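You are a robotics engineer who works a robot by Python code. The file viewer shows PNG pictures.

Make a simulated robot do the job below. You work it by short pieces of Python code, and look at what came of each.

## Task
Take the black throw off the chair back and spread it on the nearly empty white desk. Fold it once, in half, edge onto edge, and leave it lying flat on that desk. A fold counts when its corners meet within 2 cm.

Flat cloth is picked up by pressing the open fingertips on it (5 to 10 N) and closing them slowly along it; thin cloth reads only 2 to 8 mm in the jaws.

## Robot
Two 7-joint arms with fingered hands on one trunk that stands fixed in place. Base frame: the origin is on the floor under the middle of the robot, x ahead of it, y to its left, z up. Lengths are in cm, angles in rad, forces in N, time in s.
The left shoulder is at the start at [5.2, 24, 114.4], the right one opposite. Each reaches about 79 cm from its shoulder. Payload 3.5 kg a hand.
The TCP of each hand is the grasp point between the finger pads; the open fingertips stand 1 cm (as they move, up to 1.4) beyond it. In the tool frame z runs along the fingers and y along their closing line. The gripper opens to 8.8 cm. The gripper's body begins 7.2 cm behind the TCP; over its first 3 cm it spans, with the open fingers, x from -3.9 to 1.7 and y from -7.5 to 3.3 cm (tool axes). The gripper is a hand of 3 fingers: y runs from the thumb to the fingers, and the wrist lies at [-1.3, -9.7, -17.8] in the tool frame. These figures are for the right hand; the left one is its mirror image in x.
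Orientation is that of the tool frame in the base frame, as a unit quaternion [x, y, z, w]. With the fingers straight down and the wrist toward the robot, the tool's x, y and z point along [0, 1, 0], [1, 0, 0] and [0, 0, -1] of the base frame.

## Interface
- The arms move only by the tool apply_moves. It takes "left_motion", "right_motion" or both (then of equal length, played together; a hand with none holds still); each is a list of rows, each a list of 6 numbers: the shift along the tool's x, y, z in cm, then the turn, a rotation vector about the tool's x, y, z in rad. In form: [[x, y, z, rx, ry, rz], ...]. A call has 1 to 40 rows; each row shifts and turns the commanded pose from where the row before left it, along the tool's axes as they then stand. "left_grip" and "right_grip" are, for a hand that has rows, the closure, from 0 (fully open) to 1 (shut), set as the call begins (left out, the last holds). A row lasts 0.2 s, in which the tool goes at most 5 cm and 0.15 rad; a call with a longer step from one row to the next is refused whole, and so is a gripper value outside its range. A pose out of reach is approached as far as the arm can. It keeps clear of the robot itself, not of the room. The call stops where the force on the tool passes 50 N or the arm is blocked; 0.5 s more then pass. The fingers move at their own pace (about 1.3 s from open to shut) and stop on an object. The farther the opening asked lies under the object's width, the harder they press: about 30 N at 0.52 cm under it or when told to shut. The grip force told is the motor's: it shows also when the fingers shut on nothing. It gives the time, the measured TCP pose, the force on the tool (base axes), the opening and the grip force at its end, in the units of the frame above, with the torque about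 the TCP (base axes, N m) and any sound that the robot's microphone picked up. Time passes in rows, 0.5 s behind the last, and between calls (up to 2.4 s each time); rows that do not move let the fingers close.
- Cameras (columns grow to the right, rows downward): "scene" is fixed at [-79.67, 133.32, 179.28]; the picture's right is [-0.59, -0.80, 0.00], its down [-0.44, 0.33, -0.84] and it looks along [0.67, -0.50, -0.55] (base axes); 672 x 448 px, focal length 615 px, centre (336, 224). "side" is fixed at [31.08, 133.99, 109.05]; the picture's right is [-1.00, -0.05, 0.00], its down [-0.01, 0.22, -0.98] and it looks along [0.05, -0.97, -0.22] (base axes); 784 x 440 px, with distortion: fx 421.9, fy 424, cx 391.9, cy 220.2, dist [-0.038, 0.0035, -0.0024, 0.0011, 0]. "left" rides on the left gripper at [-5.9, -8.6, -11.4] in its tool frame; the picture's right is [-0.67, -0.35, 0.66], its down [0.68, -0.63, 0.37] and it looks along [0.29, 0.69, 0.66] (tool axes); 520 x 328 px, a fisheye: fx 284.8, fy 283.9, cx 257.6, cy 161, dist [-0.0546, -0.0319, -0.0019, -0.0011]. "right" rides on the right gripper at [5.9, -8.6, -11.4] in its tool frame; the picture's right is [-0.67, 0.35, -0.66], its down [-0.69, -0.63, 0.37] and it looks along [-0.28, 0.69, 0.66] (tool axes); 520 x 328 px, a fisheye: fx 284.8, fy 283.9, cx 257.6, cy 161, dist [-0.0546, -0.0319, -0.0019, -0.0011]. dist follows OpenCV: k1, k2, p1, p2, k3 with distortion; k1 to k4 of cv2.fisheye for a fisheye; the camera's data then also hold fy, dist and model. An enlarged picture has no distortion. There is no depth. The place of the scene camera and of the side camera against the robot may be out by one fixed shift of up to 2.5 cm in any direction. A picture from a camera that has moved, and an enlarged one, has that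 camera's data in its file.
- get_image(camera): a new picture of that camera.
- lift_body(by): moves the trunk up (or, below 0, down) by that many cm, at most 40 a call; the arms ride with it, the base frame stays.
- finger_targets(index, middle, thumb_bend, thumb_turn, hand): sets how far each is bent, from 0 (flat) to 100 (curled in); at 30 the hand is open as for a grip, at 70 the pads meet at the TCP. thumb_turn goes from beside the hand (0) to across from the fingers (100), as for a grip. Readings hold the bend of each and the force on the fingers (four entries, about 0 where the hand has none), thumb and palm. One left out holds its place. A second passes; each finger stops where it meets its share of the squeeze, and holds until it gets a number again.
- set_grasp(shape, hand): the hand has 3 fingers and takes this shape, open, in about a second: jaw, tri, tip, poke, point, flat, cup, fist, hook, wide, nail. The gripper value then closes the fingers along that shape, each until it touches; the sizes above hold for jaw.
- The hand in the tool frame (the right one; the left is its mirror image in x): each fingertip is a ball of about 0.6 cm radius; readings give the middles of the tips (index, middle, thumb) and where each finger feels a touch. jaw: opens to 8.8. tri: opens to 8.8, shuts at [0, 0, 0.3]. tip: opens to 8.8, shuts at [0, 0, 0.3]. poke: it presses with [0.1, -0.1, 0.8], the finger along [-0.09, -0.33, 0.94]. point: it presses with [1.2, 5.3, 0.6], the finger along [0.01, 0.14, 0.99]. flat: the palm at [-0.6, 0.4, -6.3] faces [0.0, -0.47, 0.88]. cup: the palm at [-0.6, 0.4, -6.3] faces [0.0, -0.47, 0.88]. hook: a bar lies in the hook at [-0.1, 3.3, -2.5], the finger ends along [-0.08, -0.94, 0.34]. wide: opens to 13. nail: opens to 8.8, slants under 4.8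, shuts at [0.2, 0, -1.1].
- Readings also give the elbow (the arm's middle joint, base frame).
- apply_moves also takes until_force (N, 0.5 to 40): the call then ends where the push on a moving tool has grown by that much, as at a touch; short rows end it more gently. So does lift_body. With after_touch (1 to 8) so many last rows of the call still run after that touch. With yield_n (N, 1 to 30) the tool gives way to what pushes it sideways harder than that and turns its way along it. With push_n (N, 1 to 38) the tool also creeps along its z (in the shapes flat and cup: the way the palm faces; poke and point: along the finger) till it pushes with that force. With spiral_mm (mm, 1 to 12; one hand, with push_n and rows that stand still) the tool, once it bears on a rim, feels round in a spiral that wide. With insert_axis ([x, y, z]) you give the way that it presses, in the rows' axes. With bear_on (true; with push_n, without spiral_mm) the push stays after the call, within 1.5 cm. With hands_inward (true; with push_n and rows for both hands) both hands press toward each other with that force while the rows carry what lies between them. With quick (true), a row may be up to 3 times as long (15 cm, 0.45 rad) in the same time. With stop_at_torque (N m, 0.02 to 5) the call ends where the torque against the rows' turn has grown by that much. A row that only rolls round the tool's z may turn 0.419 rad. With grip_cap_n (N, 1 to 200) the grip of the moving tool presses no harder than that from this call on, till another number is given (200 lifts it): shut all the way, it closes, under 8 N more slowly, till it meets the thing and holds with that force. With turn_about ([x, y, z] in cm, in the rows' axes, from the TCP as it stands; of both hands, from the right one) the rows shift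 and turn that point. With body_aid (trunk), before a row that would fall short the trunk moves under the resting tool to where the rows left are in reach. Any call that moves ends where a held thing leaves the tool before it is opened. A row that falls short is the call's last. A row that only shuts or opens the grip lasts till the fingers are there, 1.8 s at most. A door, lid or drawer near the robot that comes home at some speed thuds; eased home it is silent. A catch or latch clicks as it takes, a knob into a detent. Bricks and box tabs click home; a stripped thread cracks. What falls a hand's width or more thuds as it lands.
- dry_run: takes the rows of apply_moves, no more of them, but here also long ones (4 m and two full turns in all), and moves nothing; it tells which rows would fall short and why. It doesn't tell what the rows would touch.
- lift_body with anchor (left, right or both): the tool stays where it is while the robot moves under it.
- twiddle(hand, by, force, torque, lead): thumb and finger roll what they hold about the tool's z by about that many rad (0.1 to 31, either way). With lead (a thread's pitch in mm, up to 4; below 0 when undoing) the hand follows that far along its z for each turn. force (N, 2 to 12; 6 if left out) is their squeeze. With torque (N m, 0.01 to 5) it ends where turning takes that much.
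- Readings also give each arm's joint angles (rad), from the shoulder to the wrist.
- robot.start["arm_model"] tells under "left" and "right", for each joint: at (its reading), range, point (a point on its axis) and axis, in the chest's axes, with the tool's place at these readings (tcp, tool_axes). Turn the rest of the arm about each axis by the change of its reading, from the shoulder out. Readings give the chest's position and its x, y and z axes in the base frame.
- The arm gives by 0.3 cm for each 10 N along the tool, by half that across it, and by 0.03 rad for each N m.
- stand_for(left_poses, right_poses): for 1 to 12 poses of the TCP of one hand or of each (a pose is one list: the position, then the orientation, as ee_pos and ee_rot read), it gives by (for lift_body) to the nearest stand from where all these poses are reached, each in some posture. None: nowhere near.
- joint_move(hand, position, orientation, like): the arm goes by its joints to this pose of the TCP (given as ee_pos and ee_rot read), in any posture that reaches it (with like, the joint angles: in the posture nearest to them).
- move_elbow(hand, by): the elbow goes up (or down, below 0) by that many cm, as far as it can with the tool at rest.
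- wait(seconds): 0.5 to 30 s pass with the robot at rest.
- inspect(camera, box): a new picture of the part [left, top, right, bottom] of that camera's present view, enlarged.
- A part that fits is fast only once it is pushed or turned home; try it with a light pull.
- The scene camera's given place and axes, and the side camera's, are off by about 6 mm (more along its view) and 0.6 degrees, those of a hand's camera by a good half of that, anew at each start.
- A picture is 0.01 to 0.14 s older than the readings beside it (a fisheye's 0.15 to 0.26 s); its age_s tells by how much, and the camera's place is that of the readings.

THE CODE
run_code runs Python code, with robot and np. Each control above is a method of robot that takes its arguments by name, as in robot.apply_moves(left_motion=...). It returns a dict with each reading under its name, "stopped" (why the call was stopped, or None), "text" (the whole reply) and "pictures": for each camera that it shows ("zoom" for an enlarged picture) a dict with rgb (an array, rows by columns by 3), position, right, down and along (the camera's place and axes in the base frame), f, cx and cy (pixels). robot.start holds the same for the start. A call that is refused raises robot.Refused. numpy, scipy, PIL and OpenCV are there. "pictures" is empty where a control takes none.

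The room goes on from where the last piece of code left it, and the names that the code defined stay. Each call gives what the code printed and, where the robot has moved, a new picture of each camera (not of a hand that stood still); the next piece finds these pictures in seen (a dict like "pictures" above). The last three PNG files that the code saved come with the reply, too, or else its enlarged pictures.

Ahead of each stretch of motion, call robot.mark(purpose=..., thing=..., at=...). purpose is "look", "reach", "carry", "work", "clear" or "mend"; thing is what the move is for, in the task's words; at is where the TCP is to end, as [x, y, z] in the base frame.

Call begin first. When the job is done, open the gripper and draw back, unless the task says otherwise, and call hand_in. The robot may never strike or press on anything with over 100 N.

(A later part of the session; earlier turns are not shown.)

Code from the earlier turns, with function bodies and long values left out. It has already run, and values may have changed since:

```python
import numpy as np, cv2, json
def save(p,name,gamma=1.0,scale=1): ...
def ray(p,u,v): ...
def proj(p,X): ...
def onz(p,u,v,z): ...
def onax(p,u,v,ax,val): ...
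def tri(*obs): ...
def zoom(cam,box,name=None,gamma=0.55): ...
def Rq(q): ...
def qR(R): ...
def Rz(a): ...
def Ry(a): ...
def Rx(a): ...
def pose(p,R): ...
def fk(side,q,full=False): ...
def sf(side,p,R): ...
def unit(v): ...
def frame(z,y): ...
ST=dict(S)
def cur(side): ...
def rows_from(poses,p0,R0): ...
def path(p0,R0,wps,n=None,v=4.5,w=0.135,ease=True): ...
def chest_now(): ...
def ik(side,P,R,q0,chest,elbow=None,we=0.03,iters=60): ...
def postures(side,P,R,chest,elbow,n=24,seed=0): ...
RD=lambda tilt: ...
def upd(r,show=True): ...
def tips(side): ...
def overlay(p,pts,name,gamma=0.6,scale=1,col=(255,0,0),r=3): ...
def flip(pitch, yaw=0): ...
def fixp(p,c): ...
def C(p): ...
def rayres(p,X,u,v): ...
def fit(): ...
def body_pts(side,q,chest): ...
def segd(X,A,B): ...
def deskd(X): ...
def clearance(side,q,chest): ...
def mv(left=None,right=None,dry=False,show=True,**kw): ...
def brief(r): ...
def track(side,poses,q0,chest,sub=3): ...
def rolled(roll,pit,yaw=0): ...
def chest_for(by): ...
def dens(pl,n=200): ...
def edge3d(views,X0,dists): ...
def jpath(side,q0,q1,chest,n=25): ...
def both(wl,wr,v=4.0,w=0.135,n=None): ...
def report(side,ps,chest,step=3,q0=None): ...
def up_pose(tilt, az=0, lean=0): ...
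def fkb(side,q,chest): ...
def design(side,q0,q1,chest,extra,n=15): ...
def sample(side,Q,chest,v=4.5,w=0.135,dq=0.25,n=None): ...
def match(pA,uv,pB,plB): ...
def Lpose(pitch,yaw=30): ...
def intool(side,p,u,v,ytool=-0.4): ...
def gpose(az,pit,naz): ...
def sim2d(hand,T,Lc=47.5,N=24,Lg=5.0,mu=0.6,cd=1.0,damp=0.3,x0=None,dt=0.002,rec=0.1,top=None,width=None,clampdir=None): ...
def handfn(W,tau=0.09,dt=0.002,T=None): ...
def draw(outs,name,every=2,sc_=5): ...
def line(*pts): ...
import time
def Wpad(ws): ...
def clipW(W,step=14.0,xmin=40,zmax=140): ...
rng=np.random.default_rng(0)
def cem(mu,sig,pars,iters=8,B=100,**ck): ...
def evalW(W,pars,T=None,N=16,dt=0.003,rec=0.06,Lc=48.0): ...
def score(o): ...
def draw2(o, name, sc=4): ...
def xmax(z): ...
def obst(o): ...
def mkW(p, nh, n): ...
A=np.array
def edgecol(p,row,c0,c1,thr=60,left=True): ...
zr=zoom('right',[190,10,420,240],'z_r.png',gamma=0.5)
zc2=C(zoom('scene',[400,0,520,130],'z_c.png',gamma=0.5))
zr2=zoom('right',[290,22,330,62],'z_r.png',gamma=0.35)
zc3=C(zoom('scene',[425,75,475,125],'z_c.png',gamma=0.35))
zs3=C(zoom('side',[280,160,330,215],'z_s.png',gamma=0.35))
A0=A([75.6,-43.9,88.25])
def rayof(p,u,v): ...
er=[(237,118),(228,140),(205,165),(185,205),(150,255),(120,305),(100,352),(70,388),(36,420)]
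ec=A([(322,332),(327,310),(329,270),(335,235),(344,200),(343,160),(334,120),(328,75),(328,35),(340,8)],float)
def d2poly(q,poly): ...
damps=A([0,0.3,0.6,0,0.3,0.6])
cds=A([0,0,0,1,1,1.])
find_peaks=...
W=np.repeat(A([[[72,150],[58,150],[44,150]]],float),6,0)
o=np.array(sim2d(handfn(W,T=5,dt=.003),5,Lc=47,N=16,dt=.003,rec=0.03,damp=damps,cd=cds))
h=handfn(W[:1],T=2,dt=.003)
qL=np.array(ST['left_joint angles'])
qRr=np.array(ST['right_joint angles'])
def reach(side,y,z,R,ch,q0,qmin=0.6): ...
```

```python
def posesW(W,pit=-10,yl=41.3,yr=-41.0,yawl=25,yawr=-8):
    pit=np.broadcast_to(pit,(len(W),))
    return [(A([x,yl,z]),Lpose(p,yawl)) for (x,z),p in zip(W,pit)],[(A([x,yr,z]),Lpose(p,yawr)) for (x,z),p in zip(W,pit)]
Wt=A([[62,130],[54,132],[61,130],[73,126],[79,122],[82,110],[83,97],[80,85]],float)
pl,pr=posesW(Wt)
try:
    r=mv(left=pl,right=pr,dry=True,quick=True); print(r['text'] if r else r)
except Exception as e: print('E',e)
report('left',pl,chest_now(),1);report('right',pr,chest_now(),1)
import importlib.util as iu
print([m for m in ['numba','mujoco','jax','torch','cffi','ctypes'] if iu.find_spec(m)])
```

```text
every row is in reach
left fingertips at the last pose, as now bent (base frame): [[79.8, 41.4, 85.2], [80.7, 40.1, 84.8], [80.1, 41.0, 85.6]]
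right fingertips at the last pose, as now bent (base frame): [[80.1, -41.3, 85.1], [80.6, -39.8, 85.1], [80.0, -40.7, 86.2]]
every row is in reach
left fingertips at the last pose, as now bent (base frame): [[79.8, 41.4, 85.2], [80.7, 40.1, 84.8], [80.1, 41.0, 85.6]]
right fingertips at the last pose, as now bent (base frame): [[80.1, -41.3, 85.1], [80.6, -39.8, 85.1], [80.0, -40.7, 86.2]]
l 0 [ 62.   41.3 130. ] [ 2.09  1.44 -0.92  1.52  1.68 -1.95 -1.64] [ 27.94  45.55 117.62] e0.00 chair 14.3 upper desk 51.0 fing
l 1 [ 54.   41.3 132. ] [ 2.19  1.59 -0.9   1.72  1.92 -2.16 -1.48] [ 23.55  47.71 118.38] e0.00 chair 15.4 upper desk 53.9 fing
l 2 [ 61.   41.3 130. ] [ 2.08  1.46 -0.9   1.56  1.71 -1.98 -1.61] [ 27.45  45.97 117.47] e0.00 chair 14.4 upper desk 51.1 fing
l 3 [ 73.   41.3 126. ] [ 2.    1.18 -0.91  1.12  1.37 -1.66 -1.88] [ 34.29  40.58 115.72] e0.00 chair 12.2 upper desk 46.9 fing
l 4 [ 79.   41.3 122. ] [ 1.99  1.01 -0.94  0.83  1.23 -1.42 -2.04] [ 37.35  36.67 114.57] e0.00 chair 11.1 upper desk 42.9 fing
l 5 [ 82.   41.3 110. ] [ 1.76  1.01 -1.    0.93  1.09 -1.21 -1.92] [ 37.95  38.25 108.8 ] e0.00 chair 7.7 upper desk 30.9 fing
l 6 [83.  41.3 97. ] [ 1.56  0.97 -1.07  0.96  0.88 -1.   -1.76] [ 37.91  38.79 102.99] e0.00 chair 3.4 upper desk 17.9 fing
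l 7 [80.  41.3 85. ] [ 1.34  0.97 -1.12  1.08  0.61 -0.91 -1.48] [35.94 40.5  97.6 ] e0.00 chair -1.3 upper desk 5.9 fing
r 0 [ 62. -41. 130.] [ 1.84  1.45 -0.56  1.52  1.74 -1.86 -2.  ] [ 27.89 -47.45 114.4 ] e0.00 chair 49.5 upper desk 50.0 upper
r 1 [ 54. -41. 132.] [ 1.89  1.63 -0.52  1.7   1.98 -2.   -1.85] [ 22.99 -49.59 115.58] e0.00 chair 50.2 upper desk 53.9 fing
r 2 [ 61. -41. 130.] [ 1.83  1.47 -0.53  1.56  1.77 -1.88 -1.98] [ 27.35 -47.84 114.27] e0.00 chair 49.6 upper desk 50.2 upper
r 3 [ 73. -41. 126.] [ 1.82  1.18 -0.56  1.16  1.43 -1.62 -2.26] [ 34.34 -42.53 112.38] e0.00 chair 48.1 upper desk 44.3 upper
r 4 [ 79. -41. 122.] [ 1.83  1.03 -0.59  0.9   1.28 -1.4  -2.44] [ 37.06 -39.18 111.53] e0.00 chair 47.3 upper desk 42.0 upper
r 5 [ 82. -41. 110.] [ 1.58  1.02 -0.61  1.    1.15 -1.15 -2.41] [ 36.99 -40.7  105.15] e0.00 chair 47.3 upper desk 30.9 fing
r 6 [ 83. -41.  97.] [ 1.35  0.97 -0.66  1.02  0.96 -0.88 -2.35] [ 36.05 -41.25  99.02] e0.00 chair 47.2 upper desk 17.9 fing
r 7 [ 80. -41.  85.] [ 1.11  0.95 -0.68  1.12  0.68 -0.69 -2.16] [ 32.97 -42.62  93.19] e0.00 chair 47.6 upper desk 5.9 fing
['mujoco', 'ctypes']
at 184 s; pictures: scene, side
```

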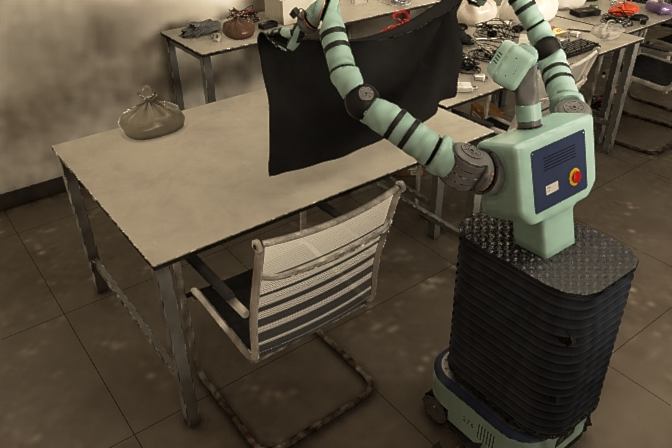

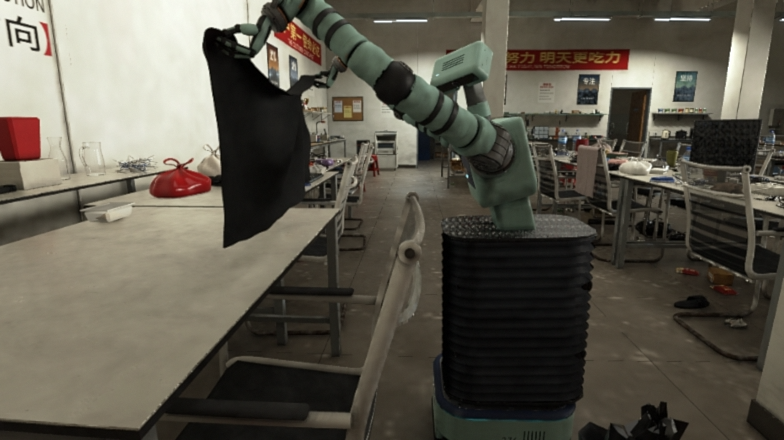

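```python
ch=chest_now()
def swivel(side,q,P,R,dz,ch):
    o=ik(side,P,R,q,ch); e=o[2][3].copy(); z0=e[2]
    for i in range(40):
        if o[2][3][2]-z0>=dz: break
        o=ik(side,P,R,o[0],ch,elbow=o[2][3]+A([0,0,1.5]),we=0.1)
        o=ik(side,P,R,o[0],ch)
    return o[0],o[2][3]
PL,RL_=cur('left')
Wd=A([[62,130],[54,132],[61,130],[73,126],[79,122],[82,110],[81,98],[78,90],[74,83],[70,78],[68,76]],float)
pit=[-5,-10,-10,-10,-10,-5,5,13,20,25,30]
for dz in [0,3,6,9]:
    q0,e=swivel('left',qL,PL,RL_,dz,ch);print('swivel',dz,q0.round(2),e.round(1))
    pl,pr=posesW(Wd,pit)
    report('left',pl,ch,1,q0=q0)
report('right',pr,ch,1)
```

```text
swivel 0 [ 2.18  1.07 -0.99  0.85  1.54 -1.84 -2.  ] [ 34.9  37.  119.3]
l 0 [ 62.   41.3 130. ] [ 2.13  1.4  -0.93  1.44  1.77 -2.07 -1.65] [ 28.73  44.56 118.34] e0.00 chair 14.4 upper desk 51.0 fing
l 1 [ 54.   41.3 132. ] [ 2.18  1.59 -0.9   1.72  1.92 -2.16 -1.48] [ 23.58  47.71 118.35] e0.00 chair 15.4 upper desk 53.9 fing
l 2 [ 61.   41.3 130. ] [ 2.08  1.46 -0.89  1.56  1.7  -1.99 -1.61] [ 27.48  45.96 117.44] e0.00 chair 14.4 upper desk 51.1 fing
l 3 [ 73.   41.3 126. ] [ 2.    1.17 -0.91  1.12  1.37 -1.66 -1.88] [ 34.32  40.57 115.69] e0.00 chair 12.2 upper desk 46.9 fing
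l 4 [ 79.   41.3 122. ] [ 1.98  1.01 -0.94  0.83  1.23 -1.43 -2.04] [ 37.37  36.66 114.54] e0.00 chair 11.1 upper desk 42.9 fing
l 5 [ 82.   41.3 110. ] [ 1.81  0.97 -0.98  0.83  1.18 -1.29 -2.01] [ 38.58  36.89 109.57] e0.00 chair 8.1 upper desk 30.9 fing
l 6 [81.  41.3 98. ] [ 1.64  0.96 -1.01  0.91  1.21 -1.32 -1.96] [ 38.37  38.07 105.09] e0.00 chair 5.0 upper desk 18.9 fing
l 7 [78.  41.3 90. ] [ 1.51  1.   -1.04  1.04  1.26 -1.38 -1.89] [ 37.19  39.86 102.27] e0.00 chair 2.9 upper desk 11.0 fing
l 8 [74.  41.3 83. ] [ 1.39  1.04 -1.06  1.18  1.3  -1.43 -1.81] [35.53 41.75 99.98] e0.00 chair 0.6 upper desk 4.2 fing
l 9 [70.  41.3 78. ] [ 1.3   1.08 -1.09  1.3   1.32 -1.46 -1.74] [33.83 43.4  98.55] e0.00 chair -0.9 upper desk -0.6 fing
l 10 [68.  41.3 76. ] [ 1.28  1.09 -1.1   1.32  1.39 -1.51 -1.74] [33.5  43.66 98.2 ] e0.00 chair -1.4 upper desk -1.6 fing
swivel 3 [ 2.44  1.13 -1.63  0.86  1.85 -1.58 -2.03] [ 32.1  37.  123.3]
l 0 [ 62.   41.3 130. ] [ 2.61  1.47 -1.65  1.45  1.85 -1.74 -1.72] [ 24.29  44.39 123.05] e0.00 chair 16.6 upper desk 51.0 fing
l 1 [ 54.   41.3 132. ] [ 2.76  1.65 -1.63  1.73  1.91 -1.89 -1.56] [ 19.54  47.56 121.54] e0.00 chair 17.3 upper desk 53.9 fing
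l 2 [ 61.   41.3 130. ] [ 2.62  1.53 -1.66  1.57  1.76 -1.67 -1.66] [ 22.98  45.72 122.2 ] e0.00 chair 16.7 upper desk 51.1 fing
l 3 [ 73.   41.3 126. ] [ 2.4   1.25 -1.67  1.13  1.63 -1.34 -1.86] [ 30.62  40.39 121.74] e0.00 chair 15.2 upper desk 46.9 fing
l 4 [ 79.   41.3 122. ] [ 2.26  1.07 -1.66  0.83  1.6  -1.16 -2.  ] [ 35.06  36.54 119.53] e0.00 chair 13.7 upper desk 42.9 fing
l 5 [ 82.   41.3 110. ] [ 2.09  1.02 -1.71  0.84  1.54 -1.03 -1.94] [ 37.32  36.39 115.06] e0.00 chair 11.4 upper desk 30.9 fing
l 6 [81.  41.3 98. ] [ 1.95  1.01 -1.76  0.91  1.56 -1.02 -1.9 ] [ 38.04  37.19 111.38] e0.00 chair 9.3 upper desk 18.9 fing
l 7 [78.  41.3 90. ] [ 1.87  1.04 -1.8   1.04  1.57 -1.05 -1.83] [ 37.65  38.57 109.5 ] e0.00 chair 8.2 upper desk 11.0 fing
l 8 [74.  41.3 83. ] [ 1.8   1.08 -1.85  1.18  1.56 -1.06 -1.75] [ 36.97  39.98 108.  ] e0.00 chair 7.2 upper desk 4.2 fing
l 9 [70.  41.3 78. ] [ 1.75  1.11 -1.89  1.31  1.53 -1.06 -1.67] [ 36.2   41.22 107.05] e0.00 chair 6.5 upper desk -0.6 fing
l 10 [68.  41.3 76. ] [ 1.74  1.11 -1.9   1.33  1.59 -1.1  -1.7 ] [ 36.12  41.37 106.68] e0.00 chair 6.3 upper desk -1.6 fing
swivel 6 [ 2.62  1.09 -2.08  0.85  2.08 -1.39 -2.1 ] [ 30.5  35.6 126. ]
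l 0 [ 62.   41.3 130. ] [ 2.97  1.4  -2.19  1.44  1.93 -1.49 -1.79] [ 21.39  42.79 126.66] e0.00 chair 18.1 upper desk 51.0 fing
l 1 [ 54.   41.3 132. ] [ 2.97  1.64 -1.89  1.73  1.9  -1.81 -1.59] [ 18.3   47.27 122.61] e0.00 chair 18.0 upper desk 53.9 fing
l 2 [ 61.   41.3 130. ] [ 2.81  1.52 -1.91  1.56  1.78 -1.57 -1.68] [ 21.69  45.21 123.74] e0.00 chair 17.4 upper desk 51.1 fing
l 3 [ 73.   41.3 126. ] [ 2.52  1.23 -1.91  1.13  1.71 -1.23 -1.87] [ 29.69  39.63 123.55] e0.00 chair 15.8 upper desk 46.9 fing
l 4 [ 79.   41.3 122. ] [ 2.35  1.06 -1.88  0.83  1.72 -1.08 -2.  ] [ 34.52  35.89 120.98] e0.00 chair 14.4 upper desk 42.9 fing
l 5 [ 82.   41.3 110. ] [ 2.17  1.   -1.93  0.83  1.66 -0.94 -1.95] [ 37.1   35.61 116.57] e0.00 chair 12.2 upper desk 30.9 fing
l 6 [81.  41.3 98. ] [ 2.04  0.99 -1.97  0.91  1.67 -0.93 -1.9 ] [ 38.09  36.25 113.02] e0.00 chair 10.3 upper desk 18.9 fing
l 7 [78.  41.3 90. ] [ 1.97  1.01 -2.02  1.04  1.67 -0.94 -1.84] [ 37.92  37.42 111.33] e0.00 chair 9.3 upper desk 11.0 fing
l 8 [74.  41.3 83. ] [ 1.91  1.04 -2.07  1.18  1.64 -0.94 -1.76] [ 37.52  38.61 110.  ] e0.00 chair 8.5 upper desk 4.2 fing
l 9 [70.  41.3 78. ] [ 1.88  1.07 -2.12  1.3   1.59 -0.94 -1.67] [ 37.02  39.65 109.17] e0.00 chair 8.1 upper desk -0.6 fing
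l 10 [68.  41.3 76. ] [ 1.86  1.07 -2.13  1.32  1.66 -0.98 -1.71] [ 36.99  39.79 108.76] e0.00 chair 7.8 upper desk -1.6 fing
swivel 9 [ 2.77  0.98 -2.53  0.84  2.39 -1.2  -2.22] [ 29.4  33.  128.4]
l 0 [ 62.   41.3 130. ] [ 2.97  1.4  -2.19  1.44  1.93 -1.49 -1.79] [ 21.4   42.78 126.67] e0.09 chair 18.1 upper desk 50.9 fing
l 1 [ 54.   41.3 132. ] [ 2.97  1.64 -1.89  1.73  1.9  -1.81 -1.59] [ 18.3   47.27 122.61] e0.00 chair 18.0 upper desk 53.9 fing
l 2 [ 61.   41.3 130. ] [ 2.81  1.52 -1.91  1.56  1.78 -1.57 -1.68] [ 21.69  45.21 123.74] e0.00 chair 17.4 upper desk 51.1 fing
l 3 [ 73.   41.3 126. ] [ 2.52  1.23 -1.91  1.13  1.71 -1.23 -1.87] [ 29.69  39.63 123.55] e0.00 chair 15.8 upper desk 46.9 fing
l 4 [ 79.   41.3 122. ] [ 2.35  1.06 -1.88  0.83  1.72 -1.08 -2.  ] [ 34.52  35.89 120.98] e0.00 chair 14.4 upper desk 42.9 fing
l 5 [ 82.   41.3 110. ] [ 2.17  1.   -1.93  0.83  1.66 -0.94 -1.95] [ 37.1   35.61 116.57] e0.00 chair 12.2 upper desk 30.9 fing
l 6 [81.  41.3 98. ] [ 2.04  0.99 -1.97  0.91  1.67 -0.93 -1.9 ] [ 38.09  36.25 113.02] e0.00 chair 10.3 upper desk 18.9 fing
l 7 [78.  41.3 90. ] [ 1.97  1.01 -2.02  1.04  1.67 -0.94 -1.84] [ 37.92  37.42 111.33] e0.00 chair 9.3 upper desk 11.0 fing
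l 8 [74.  41.3 83. ] [ 1.91  1.04 -2.07  1.18  1.64 -0.94 -1.76] [ 37.52  38.61 110.  ] e0.00 chair 8.5 upper desk 4.2 fing
l 9 [70.  41.3 78. ] [ 1.88  1.07 -2.12  1.3   1.59 -0.94 -1.67] [ 37.02  39.65 109.17] e0.00 chair 8.1 upper desk -0.6 fing
l 10 [68.  41.3 76. ] [ 1.86  1.07 -2.13  1.32  1.66 -0.98 -1.71] [ 36.99  39.79 108.76] e0.00 chair 7.8 upper desk -1.6 fing
r 0 [ 62. -41. 130.] [ 1.92  1.41 -0.59  1.44  1.83 -2.   -1.98] [ 28.84 -46.39 115.35] e0.00 chair 49.3 upper desk 50.1 upper
r 1 [ 54. -41. 132.] [ 1.88  1.62 -0.51  1.7   1.98 -2.01 -1.85] [ 23.05 -49.58 115.54] e0.00 chair 50.2 upper desk 53.9 fing
r 2 [ 61. -41. 130.] [ 1.82  1.47 -0.52  1.56  1.77 -1.88 -1.98] [ 27.42 -47.82 114.21] e0.00 chair 49.5 upper desk 50.1 upper
r 3 [ 73. -41. 126.] [ 1.82  1.17 -0.55  1.16  1.42 -1.62 -2.26] [ 34.38 -42.5  112.33] e0.00 chair 48.1 upper desk 44.2 upper
r 4 [ 79. -41. 122.] [ 1.83  1.03 -0.58  0.9   1.28 -1.4  -2.44] [ 37.09 -39.15 111.48] e0.00 chair 47.3 upper desk 41.9 upper
r 5 [ 82. -41. 110.] [ 1.64  0.99 -0.61  0.91  1.23 -1.26 -2.45] [ 37.7  -39.52 106.32] e0.00 chair 47.1 upper desk 30.9 fing
r 6 [ 81. -41.  98.] [ 1.46  0.98 -0.64  0.98  1.26 -1.28 -2.4 ] [ 36.92 -40.62 101.77] e0.00 chair 47.2 upper desk 18.9 fing
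r 7 [ 78. -41.  90.] [ 1.32  1.   -0.66  1.1   1.3  -1.34 -2.33] [ 35.26 -42.23  98.81] e0.00 chair 47.5 upper desk 11.0 fing
r 8 [ 74. -41.  83.] [ 1.18  1.04 -0.68  1.22  1.34 -1.38 -2.25] [ 33.05 -44.    96.4 ] e0.00 chair 47.9 upper desk 4.2 fing
r 9 [ 70. -41.  78.] [ 1.07  1.08 -0.7   1.34  1.36 -1.39 -2.18] [ 30.81 -45.6   94.91] e0.00 chair 48.3 upper desk -0.6 fing
r 10 [ 68. -41.  76.] [ 1.05  1.09 -0.72  1.36  1.42 -1.46 -2.16] [ 30.39 -45.89  94.7 ] e0.00 chair 48.4 upper desk -1.6 fing
at 184 s; pictures: none, as the robot has not moved
```

```python
def xmax(z): return np.interp(z,[88,92,100,110,120,130,138,145],[79,81,83,83,80,74.5,68,60])
def clipW(W,step=14.3,xmin=42,zmax=142,zmin=90,start=(72,128)):
    W=W.copy()
    W[:,0]=start
    for k in range(1,W.shape[1]):
        for it in range(3):
            W[:,k,1]=np.clip(W[:,k,1],zmin,zmax)
            W[:,k,0]=np.clip(W[:,k,0],xmin,xmax(W[:,k,1]))
            d=W[:,k]-W[:,k-1];n=np.linalg.norm(d,axis=1,keepdims=True)
            W[:,k]=W[:,k-1]+d*np.minimum(1,step/np.maximum(n,1e-9))
    return W
def evalW(W,pars,T=None,N=12,dt=0.004,rec=0.06,Lc=47.0):
    B=len(W);K=len(pars)
    WW=np.repeat(W,K,0)
    T=T or (W.shape[1]*0.2+0.5)
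    kw={k:np.tile([p[k] for p in pars],B) for k in pars[0]}
    o=np.array(sim2d(handfn(WW,T=T,dt=dt),T,N=N,dt=dt,rec=rec,Lc=Lc,**kw))
    return o.reshape(o.shape[0],B,K,*o.shape[2:])
def cem(mu,sig,pars,tmax=50,B=200,**ck):
    t0=time.time();bf=-1e9;it=0
    while time.time()-t0<tmax:
        nz=rng.normal(size=(B,)+mu.shape)
        nz=(nz+np.roll(nz,1,1)*0.6+np.roll(nz,-1,1)*0.6)/1.3
        W=clipW(mu+sig*nz,**ck); W[0]=clipW(mu[None],**ck)[0]
        s=score(evalW(W,pars)); f=s.mean(1)*0.5+s.min(1)*0.5
        el=np.argsort(-f)[:B//10]; w=np.log(len(el)+.5)-np.log(np.arange(1,len(el)+1));w/=w.sum()
        mu=np.tensordot(w,W[el],1); sig=0.7*sig+0.3*(W[el].std(0)+0.5)
        if f[el[0]]>bf: bf=f[el[0]];bw=W[el[0]]
        it+=1
        if it%3==0: print(it,s[0].round(1),s[el[0]].round(1))
    return mu,sig,bw
pars=[dict(cd=0.2,damp=0.55),dict(cd=1.0,damp=0.4)]
muA=A([[72,128],[79,122],[72,126],[58,131],[50,134],[58,130],[71,125],[79,119],[82,106],[82,93],[79,90]],float)
muA,sgA,bA=cem(muA,np.full(muA.shape,3.0),pars)
print(muA.round(1).tolist())
```

```text
3 [106.   99.7] [106.2 102.9]
6 [107.8 104.1] [109.4 105.2]
9 [108.9 105.5] [110.6 106.7]
12 [109.4 106.2] [110.7 106.4]
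15 [109.8 106.8] [109.5 107. ]
[[72.0, 128.0], [76.4, 121.2], [64.6, 122.2], [53.7, 123.2], [54.4, 122.1], [68.2, 119.1], [81.0, 116.4], [78.4, 122.8], [82.5, 111.3], [82.2, 97.5], [80.0, 90.5]]
at 184 s; pictures: none, as the robot has not moved
```

```python
muB=np.vstack([muA[:1],[[62,126],[54,126],[58,123],[71,121],[80,120]],muA[1:]]); muB[6]=[77,122]
muB,sgB,bB=cem(muB,np.full(muB.shape,2.5),pars,tmax=70)
print(muB.round(1).tolist())
draw2(np.concatenate([evalW(muA[None],pars,rec=0.1,T=3.7,N=16,dt=.002)[:,0],evalW(muB[None],pars,rec=0.1,T=3.7,N=16,dt=.002)[:,0]],1),'s1.png')
```

```text
3 [101.8 105.5] [109.3 106.4]
6 [109.7 106.4] [109.7 106.4]
9 [107.2 106.7] [108.8 107.6]
12 [109.3 107.1] [109.6 107.7]
[[72.0, 128.0], [69.9, 123.2], [59.8, 122.3], [56.4, 117.7], [62.8, 113.3], [74.2, 110.6], [77.2, 117.3], [66.1, 122.8], [54.4, 127.6], [57.1, 122.9], [69.3, 117.1], [81.5, 113.7], [77.6, 124.1], [82.4, 110.9], [82.0, 96.9], [80.0, 90.3]]
at 184 s; pictures: s1.png
```

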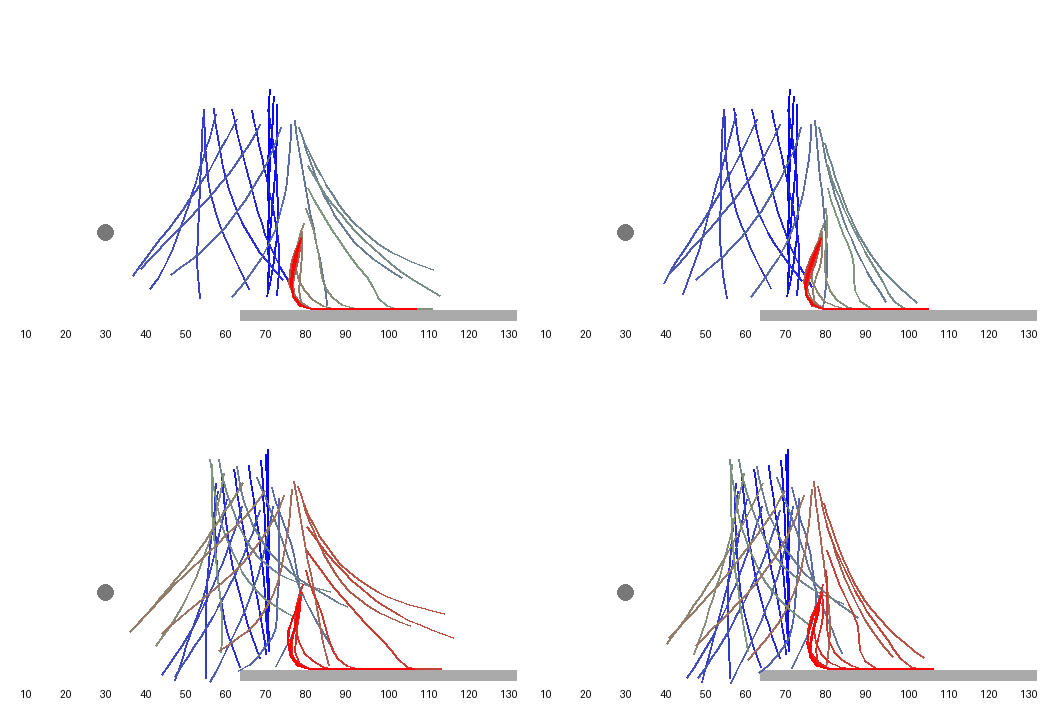

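```python
def xmax(z): return np.interp(z,[88,92,100,110,120,130,138,145],[80,82,84.5,85.5,84,79,73,65])
def obst(o):
    x=o[...,0];z=o[...,1]
    xc=np.interp(z,[65,80,92,97],[42,37,35,33])
    p1=np.minimum(xc-x,98-z)
    p2=np.minimum(22-x,135-z)
    return np.maximum(0,np.maximum(p1,p2)).max((0,-1))
_ev=evalW
def evalW(W,pars,T=None,N=12,dt=0.004,rec=0.06,Lc=48.0): return _ev(W,pars,T,N,dt,rec,Lc)
pars=[dict(cd=0.2,damp=0.55,mu=0.5),dict(cd=1.0,damp=0.4,mu=0.8)]
m0=muA.copy(); m0[1:,0]+=A([3,2,1,1,1,1,4,2,2,1]); m0[1:,1]+=1
muC,sgC,bC=cem(m0,np.full(m0.shape,2.5),pars,tmax=80)
print(muC.round(1).tolist())
```

```text
3 [111.1 110.3] [112.6 110.2]
6 [111.3 110.7] [112.3 111.1]
9 [111.4 111.3] [111.9 111.3]
12 [111.1 111.6] [113.5 111.7]
15 [111.3 111.2] [111.8 111.8]
18 [111.9 111.5] [113.5 111.7]
[[72.0, 128.0], [80.7, 119.6], [66.8, 119.3], [53.7, 122.8], [58.3, 122.4], [71.2, 117.6], [84.7, 114.1], [81.3, 125.1], [85.0, 111.7], [83.5, 97.5], [81.0, 90.1]]
at 184 s; pictures: none, as the robot has not moved
```

```python
def robust(W,verbose=True):
    P_=[dict(cd=c,damp=d,mu=m) for c,d,m in [(0,0.55,0.5),(0,0.55,1.0),(0.5,0.5,0.7),(1.0,0.4,0.7),(1.5,0.3,0.7)]]
    kw={k:A([p[k] for p in P_]) for k in P_[0]}
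    for Lc,tau,st in [(45.5,0.09,1),(47,0.09,1),(49,0.09,1),(47,0.06,1),(47,0.12,1),(47,0.09,1.15),(47,0.09,1.35)]:
        T=len(W)*0.2*st+0.6
        h0=handfn(np.repeat(W[None],5,0),T=T,tau=tau/st,dt=0.002)
        o=np.array(sim2d(lambda t:h0(t/st),T,N=16,dt=0.002,rec=0.04,Lc=Lc,**kw))
        com=o.mean(2);acc=np.diff(com,2,axis=0)/0.04**2+A([0,981])
        n=int(1.55*st/0.04)
        print(Lc,tau,st,'tip',o[-1,:,-1,0].round(0),'minx',o[...,0].min((0,2)).round(0),'load g',(np.linalg.norm(acc[:n],axis=2).max(0)/981).round(1))
robust(muC)
draw2(evalW(muC[None],pars,rec=0.1,T=2.8,N=16,dt=.002,Lc=47)[:,0],'s1.png')
```

```text
45.5 0.09 1 tip [104. 109. 109. 110. 108.] minx [38. 38. 40. 42. 43.] load g [1.5 1.5 1.4 1.4 1.3]
47 0.09 1 tip [108. 112. 112. 112. 109.] minx [37. 37. 40. 42. 43.] load g [1.5 1.5 1.4 1.4 1.3]
49 0.09 1 tip [113. 117. 115.  97.  92.] minx [36. 36. 38. 40. 42.] load g [1.5 1.5 1.4 1.4 1.4]
47 0.06 1 tip [110. 115. 113. 114. 112.] minx [35. 35. 37. 39. 41.] load g [1.8 1.8 1.7 1.6 1.5]
47 0.12 1 tip [106. 110. 111. 109. 106.] minx [41. 41. 43. 44. 45.] load g [1.3 1.3 1.2 1.2 1.2]
47 0.09 1.15 tip [106. 109. 108. 107. 105.] minx [36. 36. 39. 41. 42.] load g [1.6 1.6 1.5 1.4 1.4]
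47 0.09 1.35 tip [95. 98. 98. 98. 98.] minx [34. 34. 37. 39. 40.] load g [1.4 1.5 1.5 1.5 1.4]
at 184 s; pictures: s1.png
```

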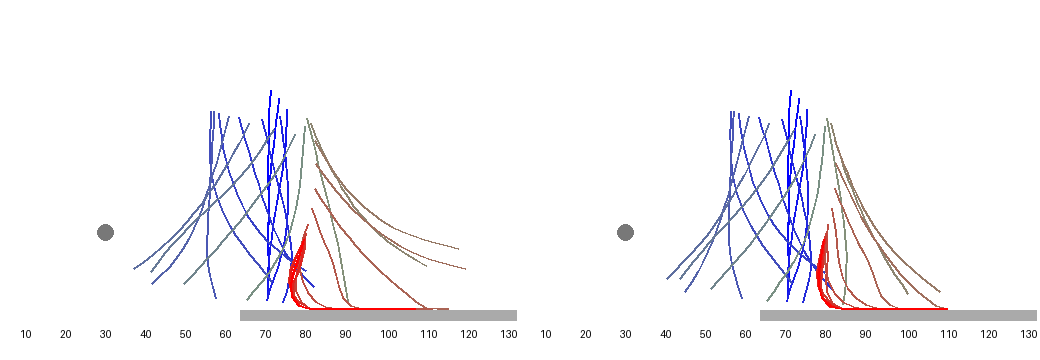

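```python
def evalW(W,pars,T=None,N=12,dt=0.004,rec=0.06,Lc=47.5): return _ev(W,pars,T,N,dt,rec,Lc)
def xmax(z): return np.interp(z,[84,88,92,100,110,120,130,138,145],[78,80,82,84.5,85.5,84,79,73,65])
pars=[dict(cd=0.0,damp=0.55,mu=0.6)]
m0=muC.copy(); m0[7]=[84,118];m0[8]=[85,104];m0[9]=[82,90];m0[10]=[76,86]
muD,sgD,bD=cem(m0,np.full(m0.shape,2.5),pars,tmax=45,B=300,step=14.8,zmin=86)
print(muD.round(1).tolist())
robust(muD)
```

```text
3 [115.3] [115.8]
6 [115.6] [115.8]
9 [115.8] [115.9]
12 [116.] [116.1]
[[72.0, 128.0], [81.4, 120.1], [67.1, 121.9], [53.2, 124.9], [58.9, 125.6], [72.6, 120.9], [84.6, 114.3], [83.4, 120.6], [85.0, 106.8], [82.0, 92.4], [78.9, 86.1]]
45.5 0.09 1 tip [109. 113. 113.  97.  91.] minx [37. 37. 39. 41. 43.] load g [1.5 1.5 1.4 1.3 1.3]
47 0.09 1 tip [114. 117. 101.  93.  89.] minx [37. 37. 39. 41. 42.] load g [1.5 1.5 1.3 1.3 1.3]
49 0.09 1 tip [114. 104.  95.  89.  85.] minx [36. 36. 39. 41. 42.] load g [1.5 1.5 1.4 1.4 1.3]
47 0.06 1 tip [114. 117. 116.  99.  93.] minx [34. 34. 37. 38. 40.] load g [1.8 1.8 1.6 1.5 1.4]
47 0.12 1 tip [112. 103.  94.  88.  85.] minx [40. 40. 42. 44. 45.] load g [1.2 1.3 1.2 1.2 1.2]
47 0.09 1.15 tip [110. 113. 111.  97.  92.] minx [35. 35. 38. 40. 41.] load g [1.7 1.7 1.5 1.4 1.4]
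47 0.09 1.35 tip [100. 101. 100.  93.  89.] minx [32. 32. 36. 38. 39.] load g [1.4 1.4 1.3 1.3 1.2]
at 184 s; pictures: none, as the robot has not moved
```

```python
pars=[dict(cd=0.0,damp=0.55,mu=0.6),dict(cd=0.5,damp=0.5,mu=0.7),dict(cd=1.0,damp=0.4,mu=0.8)]
m0=(muC*0.7+muD*0.3)
muE,sgE,bE=cem(m0,np.full(m0.shape,1.5),pars,tmax=60,B=150,step=14.7,zmin=88)
print(muE.round(1).tolist())
robust(muE)
```

```text
3 [112.4 114.  111.8] [112.4 114.  111.8]
6 [112.3 114.1 112.2] [112.6 114.4 112. ]
9 [112.2 114.  112.2] [112.4 114.  112.3]
12 [112.2 114.1 112.2] [112.5 114.1 112.2]
[[72.0, 128.0], [82.0, 120.2], [68.1, 121.3], [54.4, 124.4], [58.5, 124.3], [71.9, 118.8], [84.8, 112.9], [81.5, 124.8], [85.2, 110.9], [83.2, 96.3], [80.1, 88.3]]
45.5 0.09 1 tip [106. 111. 110. 111. 109.] minx [38. 38. 41. 42. 44.] load g [1.5 1.5 1.4 1.4 1.4]
47 0.09 1 tip [109. 113. 113. 112. 109.] minx [38. 38. 40. 42. 43.] load g [1.5 1.5 1.4 1.4 1.4]
49 0.09 1 tip [114. 118. 115.  95.  91.] minx [37. 37. 40. 42. 43.] load g [1.5 1.5 1.4 1.4 1.4]
47 0.06 1 tip [111. 116. 114. 114. 112.] minx [35. 35. 37. 39. 41.] load g [1.9 1.9 1.7 1.6 1.6]
47 0.12 1 tip [108. 112. 112.  94.  89.] minx [41. 41. 43. 45. 46.] load g [1.3 1.3 1.3 1.2 1.2]
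47 0.09 1.15 tip [107. 110. 109. 108. 106.] minx [36. 36. 39. 41. 42.] load g [1.7 1.7 1.6 1.6 1.5]
47 0.09 1.35 tip [96. 99. 98. 98. 98.] minx [33. 33. 36. 39. 40.] load g [1.5 1.9 1.6 1.5 1.5]
at 184 s; pictures: none, as the robot has not moved
```

```python
ch=chest_now()
WF=muE[1:].copy()
pitF=[-20,-20,-20,-20,-22,-24,-22,-16,-2,10]
pl,pr=posesW(WF,pitF,yl=41.3,yr=-41.0,yawl=27,yawr=-8)
for dz in [3]:
    q0,e=swivel('left',qL,PL,RL_,dz,ch);print('swivel',dz,q0.round(2),e.round(1))
    report('left',pl,ch,1,q0=q0)
report('left',pl,ch,1)
print(qRr)
report('right',pr,ch,1)
r=mv(left=pl,right=pr,dry=True,quick=True)
```

```text
swivel 3 [ 2.44  1.13 -1.63  0.86  1.85 -1.58 -2.03] [ 32.1  37.  123.3]
l 0 [ 82.01  41.3  120.24] [ 2.18  1.02 -1.69  0.8   1.35 -0.93 -1.82] [ 36.61  35.71 117.52] e0.00 chair 12.7 upper desk 40.8 fing
l 1 [ 68.07  41.3  121.27] [ 2.38  1.5  -1.74  1.65  1.29 -1.29 -1.41] [ 25.83  45.89 119.49] e0.00 chair 15.5 upper desk 41.8 fing
l 2 [ 54.37  41.3  124.35] [ 2.61  1.82 -1.68  2.08  1.54 -1.65 -1.34] [ 17.31  50.27 117.3 ] e0.00 chair 16.8 upper desk 46.4 fing
l 3 [ 58.51  41.3  124.34] [ 2.55  1.73 -1.71  1.95  1.46 -1.54 -1.37] [ 19.75  49.08 118.6 ] e0.00 chair 16.5 upper desk 45.6 fing
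l 4 [ 71.89  41.3  118.79] [ 2.31  1.42 -1.79  1.54  1.17 -1.15 -1.36] [ 28.33  44.45 119.05] e0.00 chair 14.9 upper desk 39.2 fing
l 5 [ 84.77  41.3  112.94] [ 2.07  0.96 -1.8   0.77  1.13 -0.73 -1.58] [ 38.32  35.05 114.11] e0.00 chair 10.8 upper desk 33.3 fing
l 6 [ 81.49  41.3  124.78] [ 2.26  0.98 -1.74  0.69  1.45 -0.93 -1.91] [ 36.43  34.26 119.23] e0.00 chair 13.4 upper desk 45.2 fing
l 7 [ 85.15  41.3  110.85] [ 2.05  0.9  -1.79  0.65  1.4  -0.79 -1.85] [ 39.19  33.44 113.53] e0.00 chair 10.4 upper desk 31.5 fing
l 8 [83.24 41.3  96.35] [ 1.91  0.92 -1.85  0.8   1.44 -0.85 -1.78] [ 39.38  35.2  109.69] e0.00 chair 8.1 upper desk 17.2 fing
l 9 [80.09 41.3  88.28] [ 1.84  0.93 -1.86  0.88  1.55 -0.95 -1.82] [ 39.23  36.11 107.77] e0.00 chair 7.0 upper desk 9.3 fing
l 0 [ 82.01  41.3  120.24] [ 1.95  0.98 -1.06  0.79  1.05 -1.14 -1.92] [ 38.11  36.15 113.1 ] e0.00 chair 10.3 upper desk 40.8 fing
l 1 [ 68.07  41.3  121.27] [ 1.82  1.45 -0.98  1.64  1.25 -1.54 -1.5 ] [ 28.77  46.85 113.31] e0.00 chair 12.1 upper desk 41.8 fing
l 2 [ 54.37  41.3  124.35] [ 1.89  1.8  -0.88  2.07  1.58 -1.76 -1.34] [ 18.92  50.63 115.34] e0.00 chair 15.3 upper desk 46.4 fing
l 3 [ 58.51  41.3  124.34] [ 1.87  1.68 -0.9   1.93  1.49 -1.72 -1.39] [ 22.35  49.67 115.  ] e0.00 chair 14.6 upper desk 45.6 fing
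l 4 [ 71.89  41.3  118.79] [ 1.76  1.36 -0.99  1.53  1.1  -1.42 -1.52] [ 30.99  45.68 111.7 ] e0.00 chair 10.6 upper desk 39.2 fing
l 5 [ 84.77  41.3  112.94] [ 1.8   0.93 -1.07  0.77  0.82 -0.93 -1.79] [ 39.17  35.9  108.93] e0.00 chair 7.6 upper desk 33.3 fing
l 6 [ 81.49  41.3  124.78] [ 2.02  0.94 -1.01  0.69  1.04 -1.14 -2.01] [ 38.21  34.6  115.02] e0.00 chair 11.2 upper desk 44.3 upper
l 7 [ 85.15  41.3  110.85] [ 1.83  0.87 -1.06  0.64  0.98 -1.   -1.96] [ 39.9   34.08 109.34] e0.00 chair 7.8 upper desk 31.5 fing
l 8 [83.24 41.3  96.35] [ 1.63  0.89 -1.09  0.8   1.06 -1.11 -1.89] [ 39.26  36.37 104.  ] e0.00 chair 4.2 upper desk 17.2 fing
l 9 [80.09 41.3  88.28] [ 1.53  0.9  -1.09  0.88  1.18 -1.25 -1.9 ] [ 38.52  37.5  101.51] e0.00 chair 2.3 upper desk 9.3 fing
[ 2.05  1.12 -0.67  0.93  1.6  -1.86 -2.29]
r 0 [ 82.01 -41.   120.24] [ 1.75  1.03 -0.67  0.9   1.14 -1.04 -2.46] [ 37.28 -39.55 109.47] e0.00 chair 47.2 upper desk 40.2 upper
r 1 [ 68.07 -41.   121.27] [ 1.48  1.47 -0.54  1.66  1.31 -1.31 -2.01] [ 27.19 -49.35 109.22] e0.00 chair 49.7 upper desk 41.7 fing
r 2 [ 54.37 -41.   124.35] [ 1.31  2.04 -0.42  2.05  1.63 -1.15 -1.88] [ 12.2  -51.33 116.42] e0.00 chair 51.3 upper desk 46.4 fing
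r 3 [ 58.51 -41.   124.34] [ 1.31  1.76 -0.31  1.92  1.55 -1.37 -1.9 ] [ 19.3  -51.88 112.29] e0.00 chair 50.8 upper desk 45.6 fing
r 4 [ 71.89 -41.   118.79] [ 1.39  1.31 -0.44  1.56  1.14 -1.25 -2.09] [ 30.34 -47.68 105.64] e0.00 chair 49.0 upper desk 39.1 fing
r 5 [ 84.77 -41.   112.94] [ 1.58  0.94 -0.56  0.88  0.91 -0.81 -2.48] [ 38.15 -38.88 104.35] e0.00 chair 46.9 upper desk 33.2 fing
r 6 [ 81.49 -41.   124.78] [ 1.82  0.97 -0.54  0.81  1.08 -1.1  -2.55] [ 37.96 -37.84 111.06] e0.00 chair 47.0 upper desk 41.1 upper
r 7 [ 85.15 -41.   110.85] [ 1.63  0.91 -0.58  0.78  1.03 -0.94 -2.56] [ 38.79 -37.7  105.37] e0.00 chair 46.6 upper desk 31.4 fing
r 8 [ 83.24 -41.    96.35] [ 1.42  0.91 -0.6   0.91  1.09 -1.05 -2.47] [ 37.39 -39.48  99.82] e0.00 chair 46.9 upper desk 17.2 fing
r 9 [ 80.09 -41.    88.28] [ 1.32  0.92 -0.62  0.97  1.19 -1.21 -2.42] [ 36.25 -40.43  97.44] e0.00 chair 47.0 upper desk 9.3 fing
every row is in reach
left fingertips at the last pose, as now bent (base frame): [[80.0, 41.4, 88.5], [80.7, 40.1, 87.9], [80.5, 41.0, 88.8]]
right fingertips at the last pose, as now bent (base frame): [[80.2, -41.3, 88.3], [80.6, -39.9, 88.1], [80.5, -40.7, 89.4]]
at 184 s; pictures: scene, side
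```

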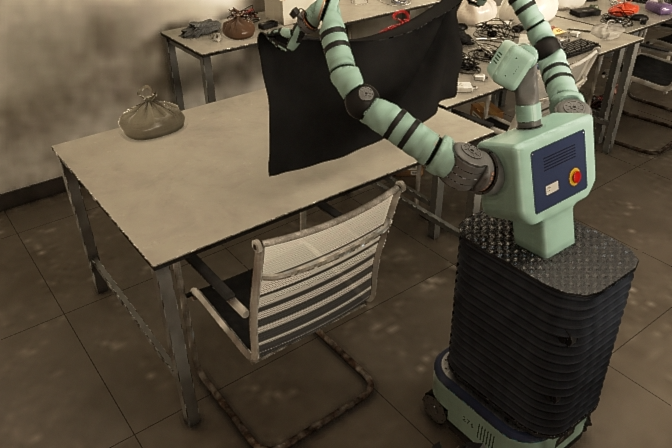

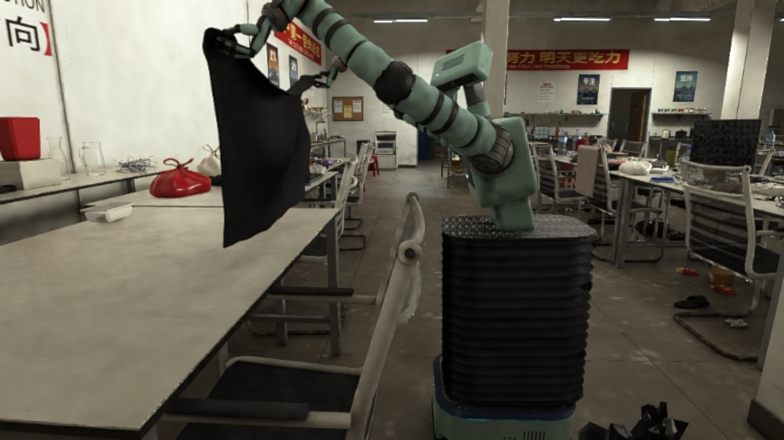

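```python
xs=np.arange(44,90.1,2.0);zs_=np.arange(84,142.1,2.0)
def pitOf(z): return np.interp(z,[88,96,110,116],[10,-2,-18,-23])
Q4=np.zeros((len(xs),len(zs_)))
q00,e=swivel('left',qL,PL,RL_,3,ch)
qs=q00.copy()
for j in range(len(zs_)-1,-1,-1):
    z=zs_[j]
    qs=ik('left',A([62,41.3,z]),Lpose(pitOf(z),27),q00,ch)[0]
    for rng_ in [range(9,len(xs)),range(8,-1,-1)]:
        q=qs.copy()
        for i in rng_:
            o=ik('left',A([xs[i],41.3,z]),Lpose(pitOf(z),27),q,ch)
            if o[1]<0.01: q=o[0];Q4[i,j]=q[3]
            else: Q4[i,j]=0
from scipy.interpolate import RegularGridInterpolator as RGI
q4f=RGI((xs,zs_),Q4,bounds_error=False,fill_value=0)
print(q4f(muE).round(2))
def clipW(W,step=14.7,xmin=46,zmax=140,zmin=88,start=(72,128),dq=0.52):
    W=W.copy()
    W[:,0]=start
    for k in range(1,W.shape[1]):
        qp=q4f(W[:,k-1]) if k>1 else np.full(len(W),0.86)
        for it in range(4):
            W[:,k,1]=np.clip(W[:,k,1],zmin,zmax)
            W[:,k,0]=np.clip(W[:,k,0],xmin,xmax(W[:,k,1]))
            d=W[:,k]-W[:,k-1];n=np.linalg.norm(d,axis=1,keepdims=True)
            W[:,k]=W[:,k-1]+d*np.minimum(1,step/np.maximum(n,1e-9))
            for it2 in range(2):
                qn=q4f(W[:,k]); ex=qn-np.clip(qn,qp-dq,qp+dq)
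                sl_=np.maximum(0.03,(q4f(W[:,k]-A([0.5,0]))-qn)/0.5)
                W[:,k,0]+=np.clip(ex/sl_,-4,4)
    return W
muF,sgF,bF=cem(muE,np.full(muE.shape,2.0),pars,tmax=70,B=150)
print(muF.round(1).tolist(),q4f(muF).round(2))
robust(muF)
```

```text
[1.31 0.85 1.68 2.11 1.98 1.55 0.71 0.7  0.68 0.8  0.89]
3 [111.1 112.3 108.2] [111.1 112.9 109.5]
6 [110.6 112.6 109.3] [111.7 112.7 110.5]
9 [111.9 113.7 109.9] [111.5 112.8 110.6]
12 [111.6 113.4 110.3] [111.8 113.3 111.3]
15 [111.2 113.4 108.8] [113.6 113.6 110.5]
[[72.0, 128.0], [76.5, 119.0], [67.6, 116.5], [54.3, 119.0], [58.1, 127.5], [71.6, 123.8], [82.0, 115.3], [81.7, 124.5], [85.2, 111.3], [83.3, 96.9], [79.8, 88.2]] [1.31 1.29 1.78 2.24 1.9  1.45 0.98 0.7  0.67 0.8  0.91]
45.5 0.09 1 tip [105. 110. 110. 110. 106.] minx [38. 38. 40. 42. 43.] load g [1.5 1.5 1.4 1.4 1.3]
47 0.09 1 tip [109. 113. 112. 111. 108.] minx [35. 35. 37. 39. 40.] load g [1.5 1.5 1.4 1.4 1.3]
49 0.09 1 tip [101. 115.  95.  90.  86.] minx [41. 38. 40. 41. 42.] load g [1.5 1.5 1.4 1.4 1.3]
47 0.06 1 tip [110. 114. 113. 113. 110.] minx [34. 33. 36. 38. 39.] load g [1.8 1.8 1.7 1.6 1.5]
47 0.12 1 tip [108. 111. 111. 109.  90.] minx [39. 39. 41. 42. 43.] load g [1.3 1.3 1.3 1.2 1.2]
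47 0.09 1.15 tip [106. 109. 108. 107. 105.] minx [33. 34. 36. 38. 40.] load g [1.6 1.6 1.5 1.5 1.4]
47 0.09 1.35 tip [96. 97. 97. 97. 97.] minx [34. 34. 37. 39. 40.] load g [1.5 1.5 1.4 1.4 1.4]
at 184 s; pictures: none, as the robot has not moved
```

```python
def evalS(W):
    s1=score(_ev(W,[dict(cd=0.0,damp=0.55,mu=0.7),dict(cd=1.0,damp=0.4,mu=0.8)],None,12,0.004,0.06,46.5))
    s2=score(_ev(W,[dict(cd=0.0,damp=0.55,mu=0.7),dict(cd=0.7,damp=0.45,mu=0.8)],None,12,0.004,0.06,49.0))
    return np.c_[s1,s2]
def cem2(mu,sig,tmax=50,B=120,**ck):
    t0=time.time();it=0
    while time.time()-t0<tmax:
        nz=rng.normal(size=(B,)+mu.shape)
        nz=(nz+np.roll(nz,1,1)*0.6+np.roll(nz,-1,1)*0.6)/1.3
        W=clipW(mu+sig*nz,**ck); W[0]=clipW(mu[None],**ck)[0]
        s=evalS(W); f=s.mean(1)*0.6+s.min(1)*0.4
        el=np.argsort(-f)[:B//8]; w=np.log(len(el)+.5)-np.log(np.arange(1,len(el)+1));w/=w.sum()
        mu=np.tensordot(w,W[el],1); sig=0.7*sig+0.3*(W[el].std(0)+0.3)
        it+=1
        if it%3==0: print(it,s[0].round(1),s[el[0]].round(1))
    return clipW(mu[None],**ck)[0],sig
m0=muF.copy(); m0[1:4,1]=[122,122,124]; m0[6,1]+=1.5
muG,sgG=cem2(m0,np.full(m0.shape,1.6),tmax=85)
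print(muG.round(1).tolist(),q4f(muG).round(2))
robust(muG)
```

```text
3 [110.3 109.1 113.9 112.2] [110.3 109.5 115.1 112.2]
6 [110.4 109.9 114.8 112.8] [110.9 109.8 115.2 112.3]
9 [110.4 110.1 114.4 113.4] [111.2 110.7 114.7 111.1]
12 [110.5 110.4 114.9 113.1] [110.8 110.4 115.6 113. ]
15 [110.4 110.4 114.7 113. ] [112.1 110.8 115.3 111.9]
18 [110.7 110.9 115.3 112. ] [111.3 111.4 115.1 112.5]
[[72.0, 128.0], [76.2, 117.2], [65.9, 116.5], [52.3, 120.9], [59.1, 129.7], [72.9, 125.5], [83.5, 116.1], [81.4, 125.1], [85.2, 111.4], [83.4, 96.9], [80.0, 88.1]] [1.31 1.35 1.86 2.25 1.81 1.34 0.82 0.7  0.67 0.8  0.89]
45.5 0.09 1 tip [106. 110. 110. 110. 107.] minx [37. 37. 39. 40. 41.] load g [1.6 1.6 1.5 1.4 1.4]
47 0.09 1 tip [109. 113. 113. 112. 108.] minx [34. 34. 37. 38. 40.] load g [1.6 1.6 1.5 1.4 1.4]
49 0.09 1 tip [113. 116. 114. 111.  90.] minx [38. 38. 39. 41. 42.] load g [1.6 1.6 1.5 1.4 1.4]
47 0.06 1 tip [110. 114. 113. 113. 110.] minx [35. 34. 37. 38. 39.] load g [1.9 1.9 1.7 1.6 1.5]
47 0.12 1 tip [107. 111. 111. 108. 106.] minx [37. 37. 39. 41. 42.] load g [1.3 1.4 1.3 1.3 1.2]
47 0.09 1.15 tip [104. 108. 108. 107. 105.] minx [32. 32. 35. 37. 38.] load g [1.8 1.8 1.6 1.5 1.4]
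47 0.09 1.35 tip [91. 93. 95. 96. 96.] minx [33. 33. 36. 37. 39.] load g [1.5 1.5 1.4 1.4 1.4]
at 184 s; pictures: none, as the robot has not moved
```

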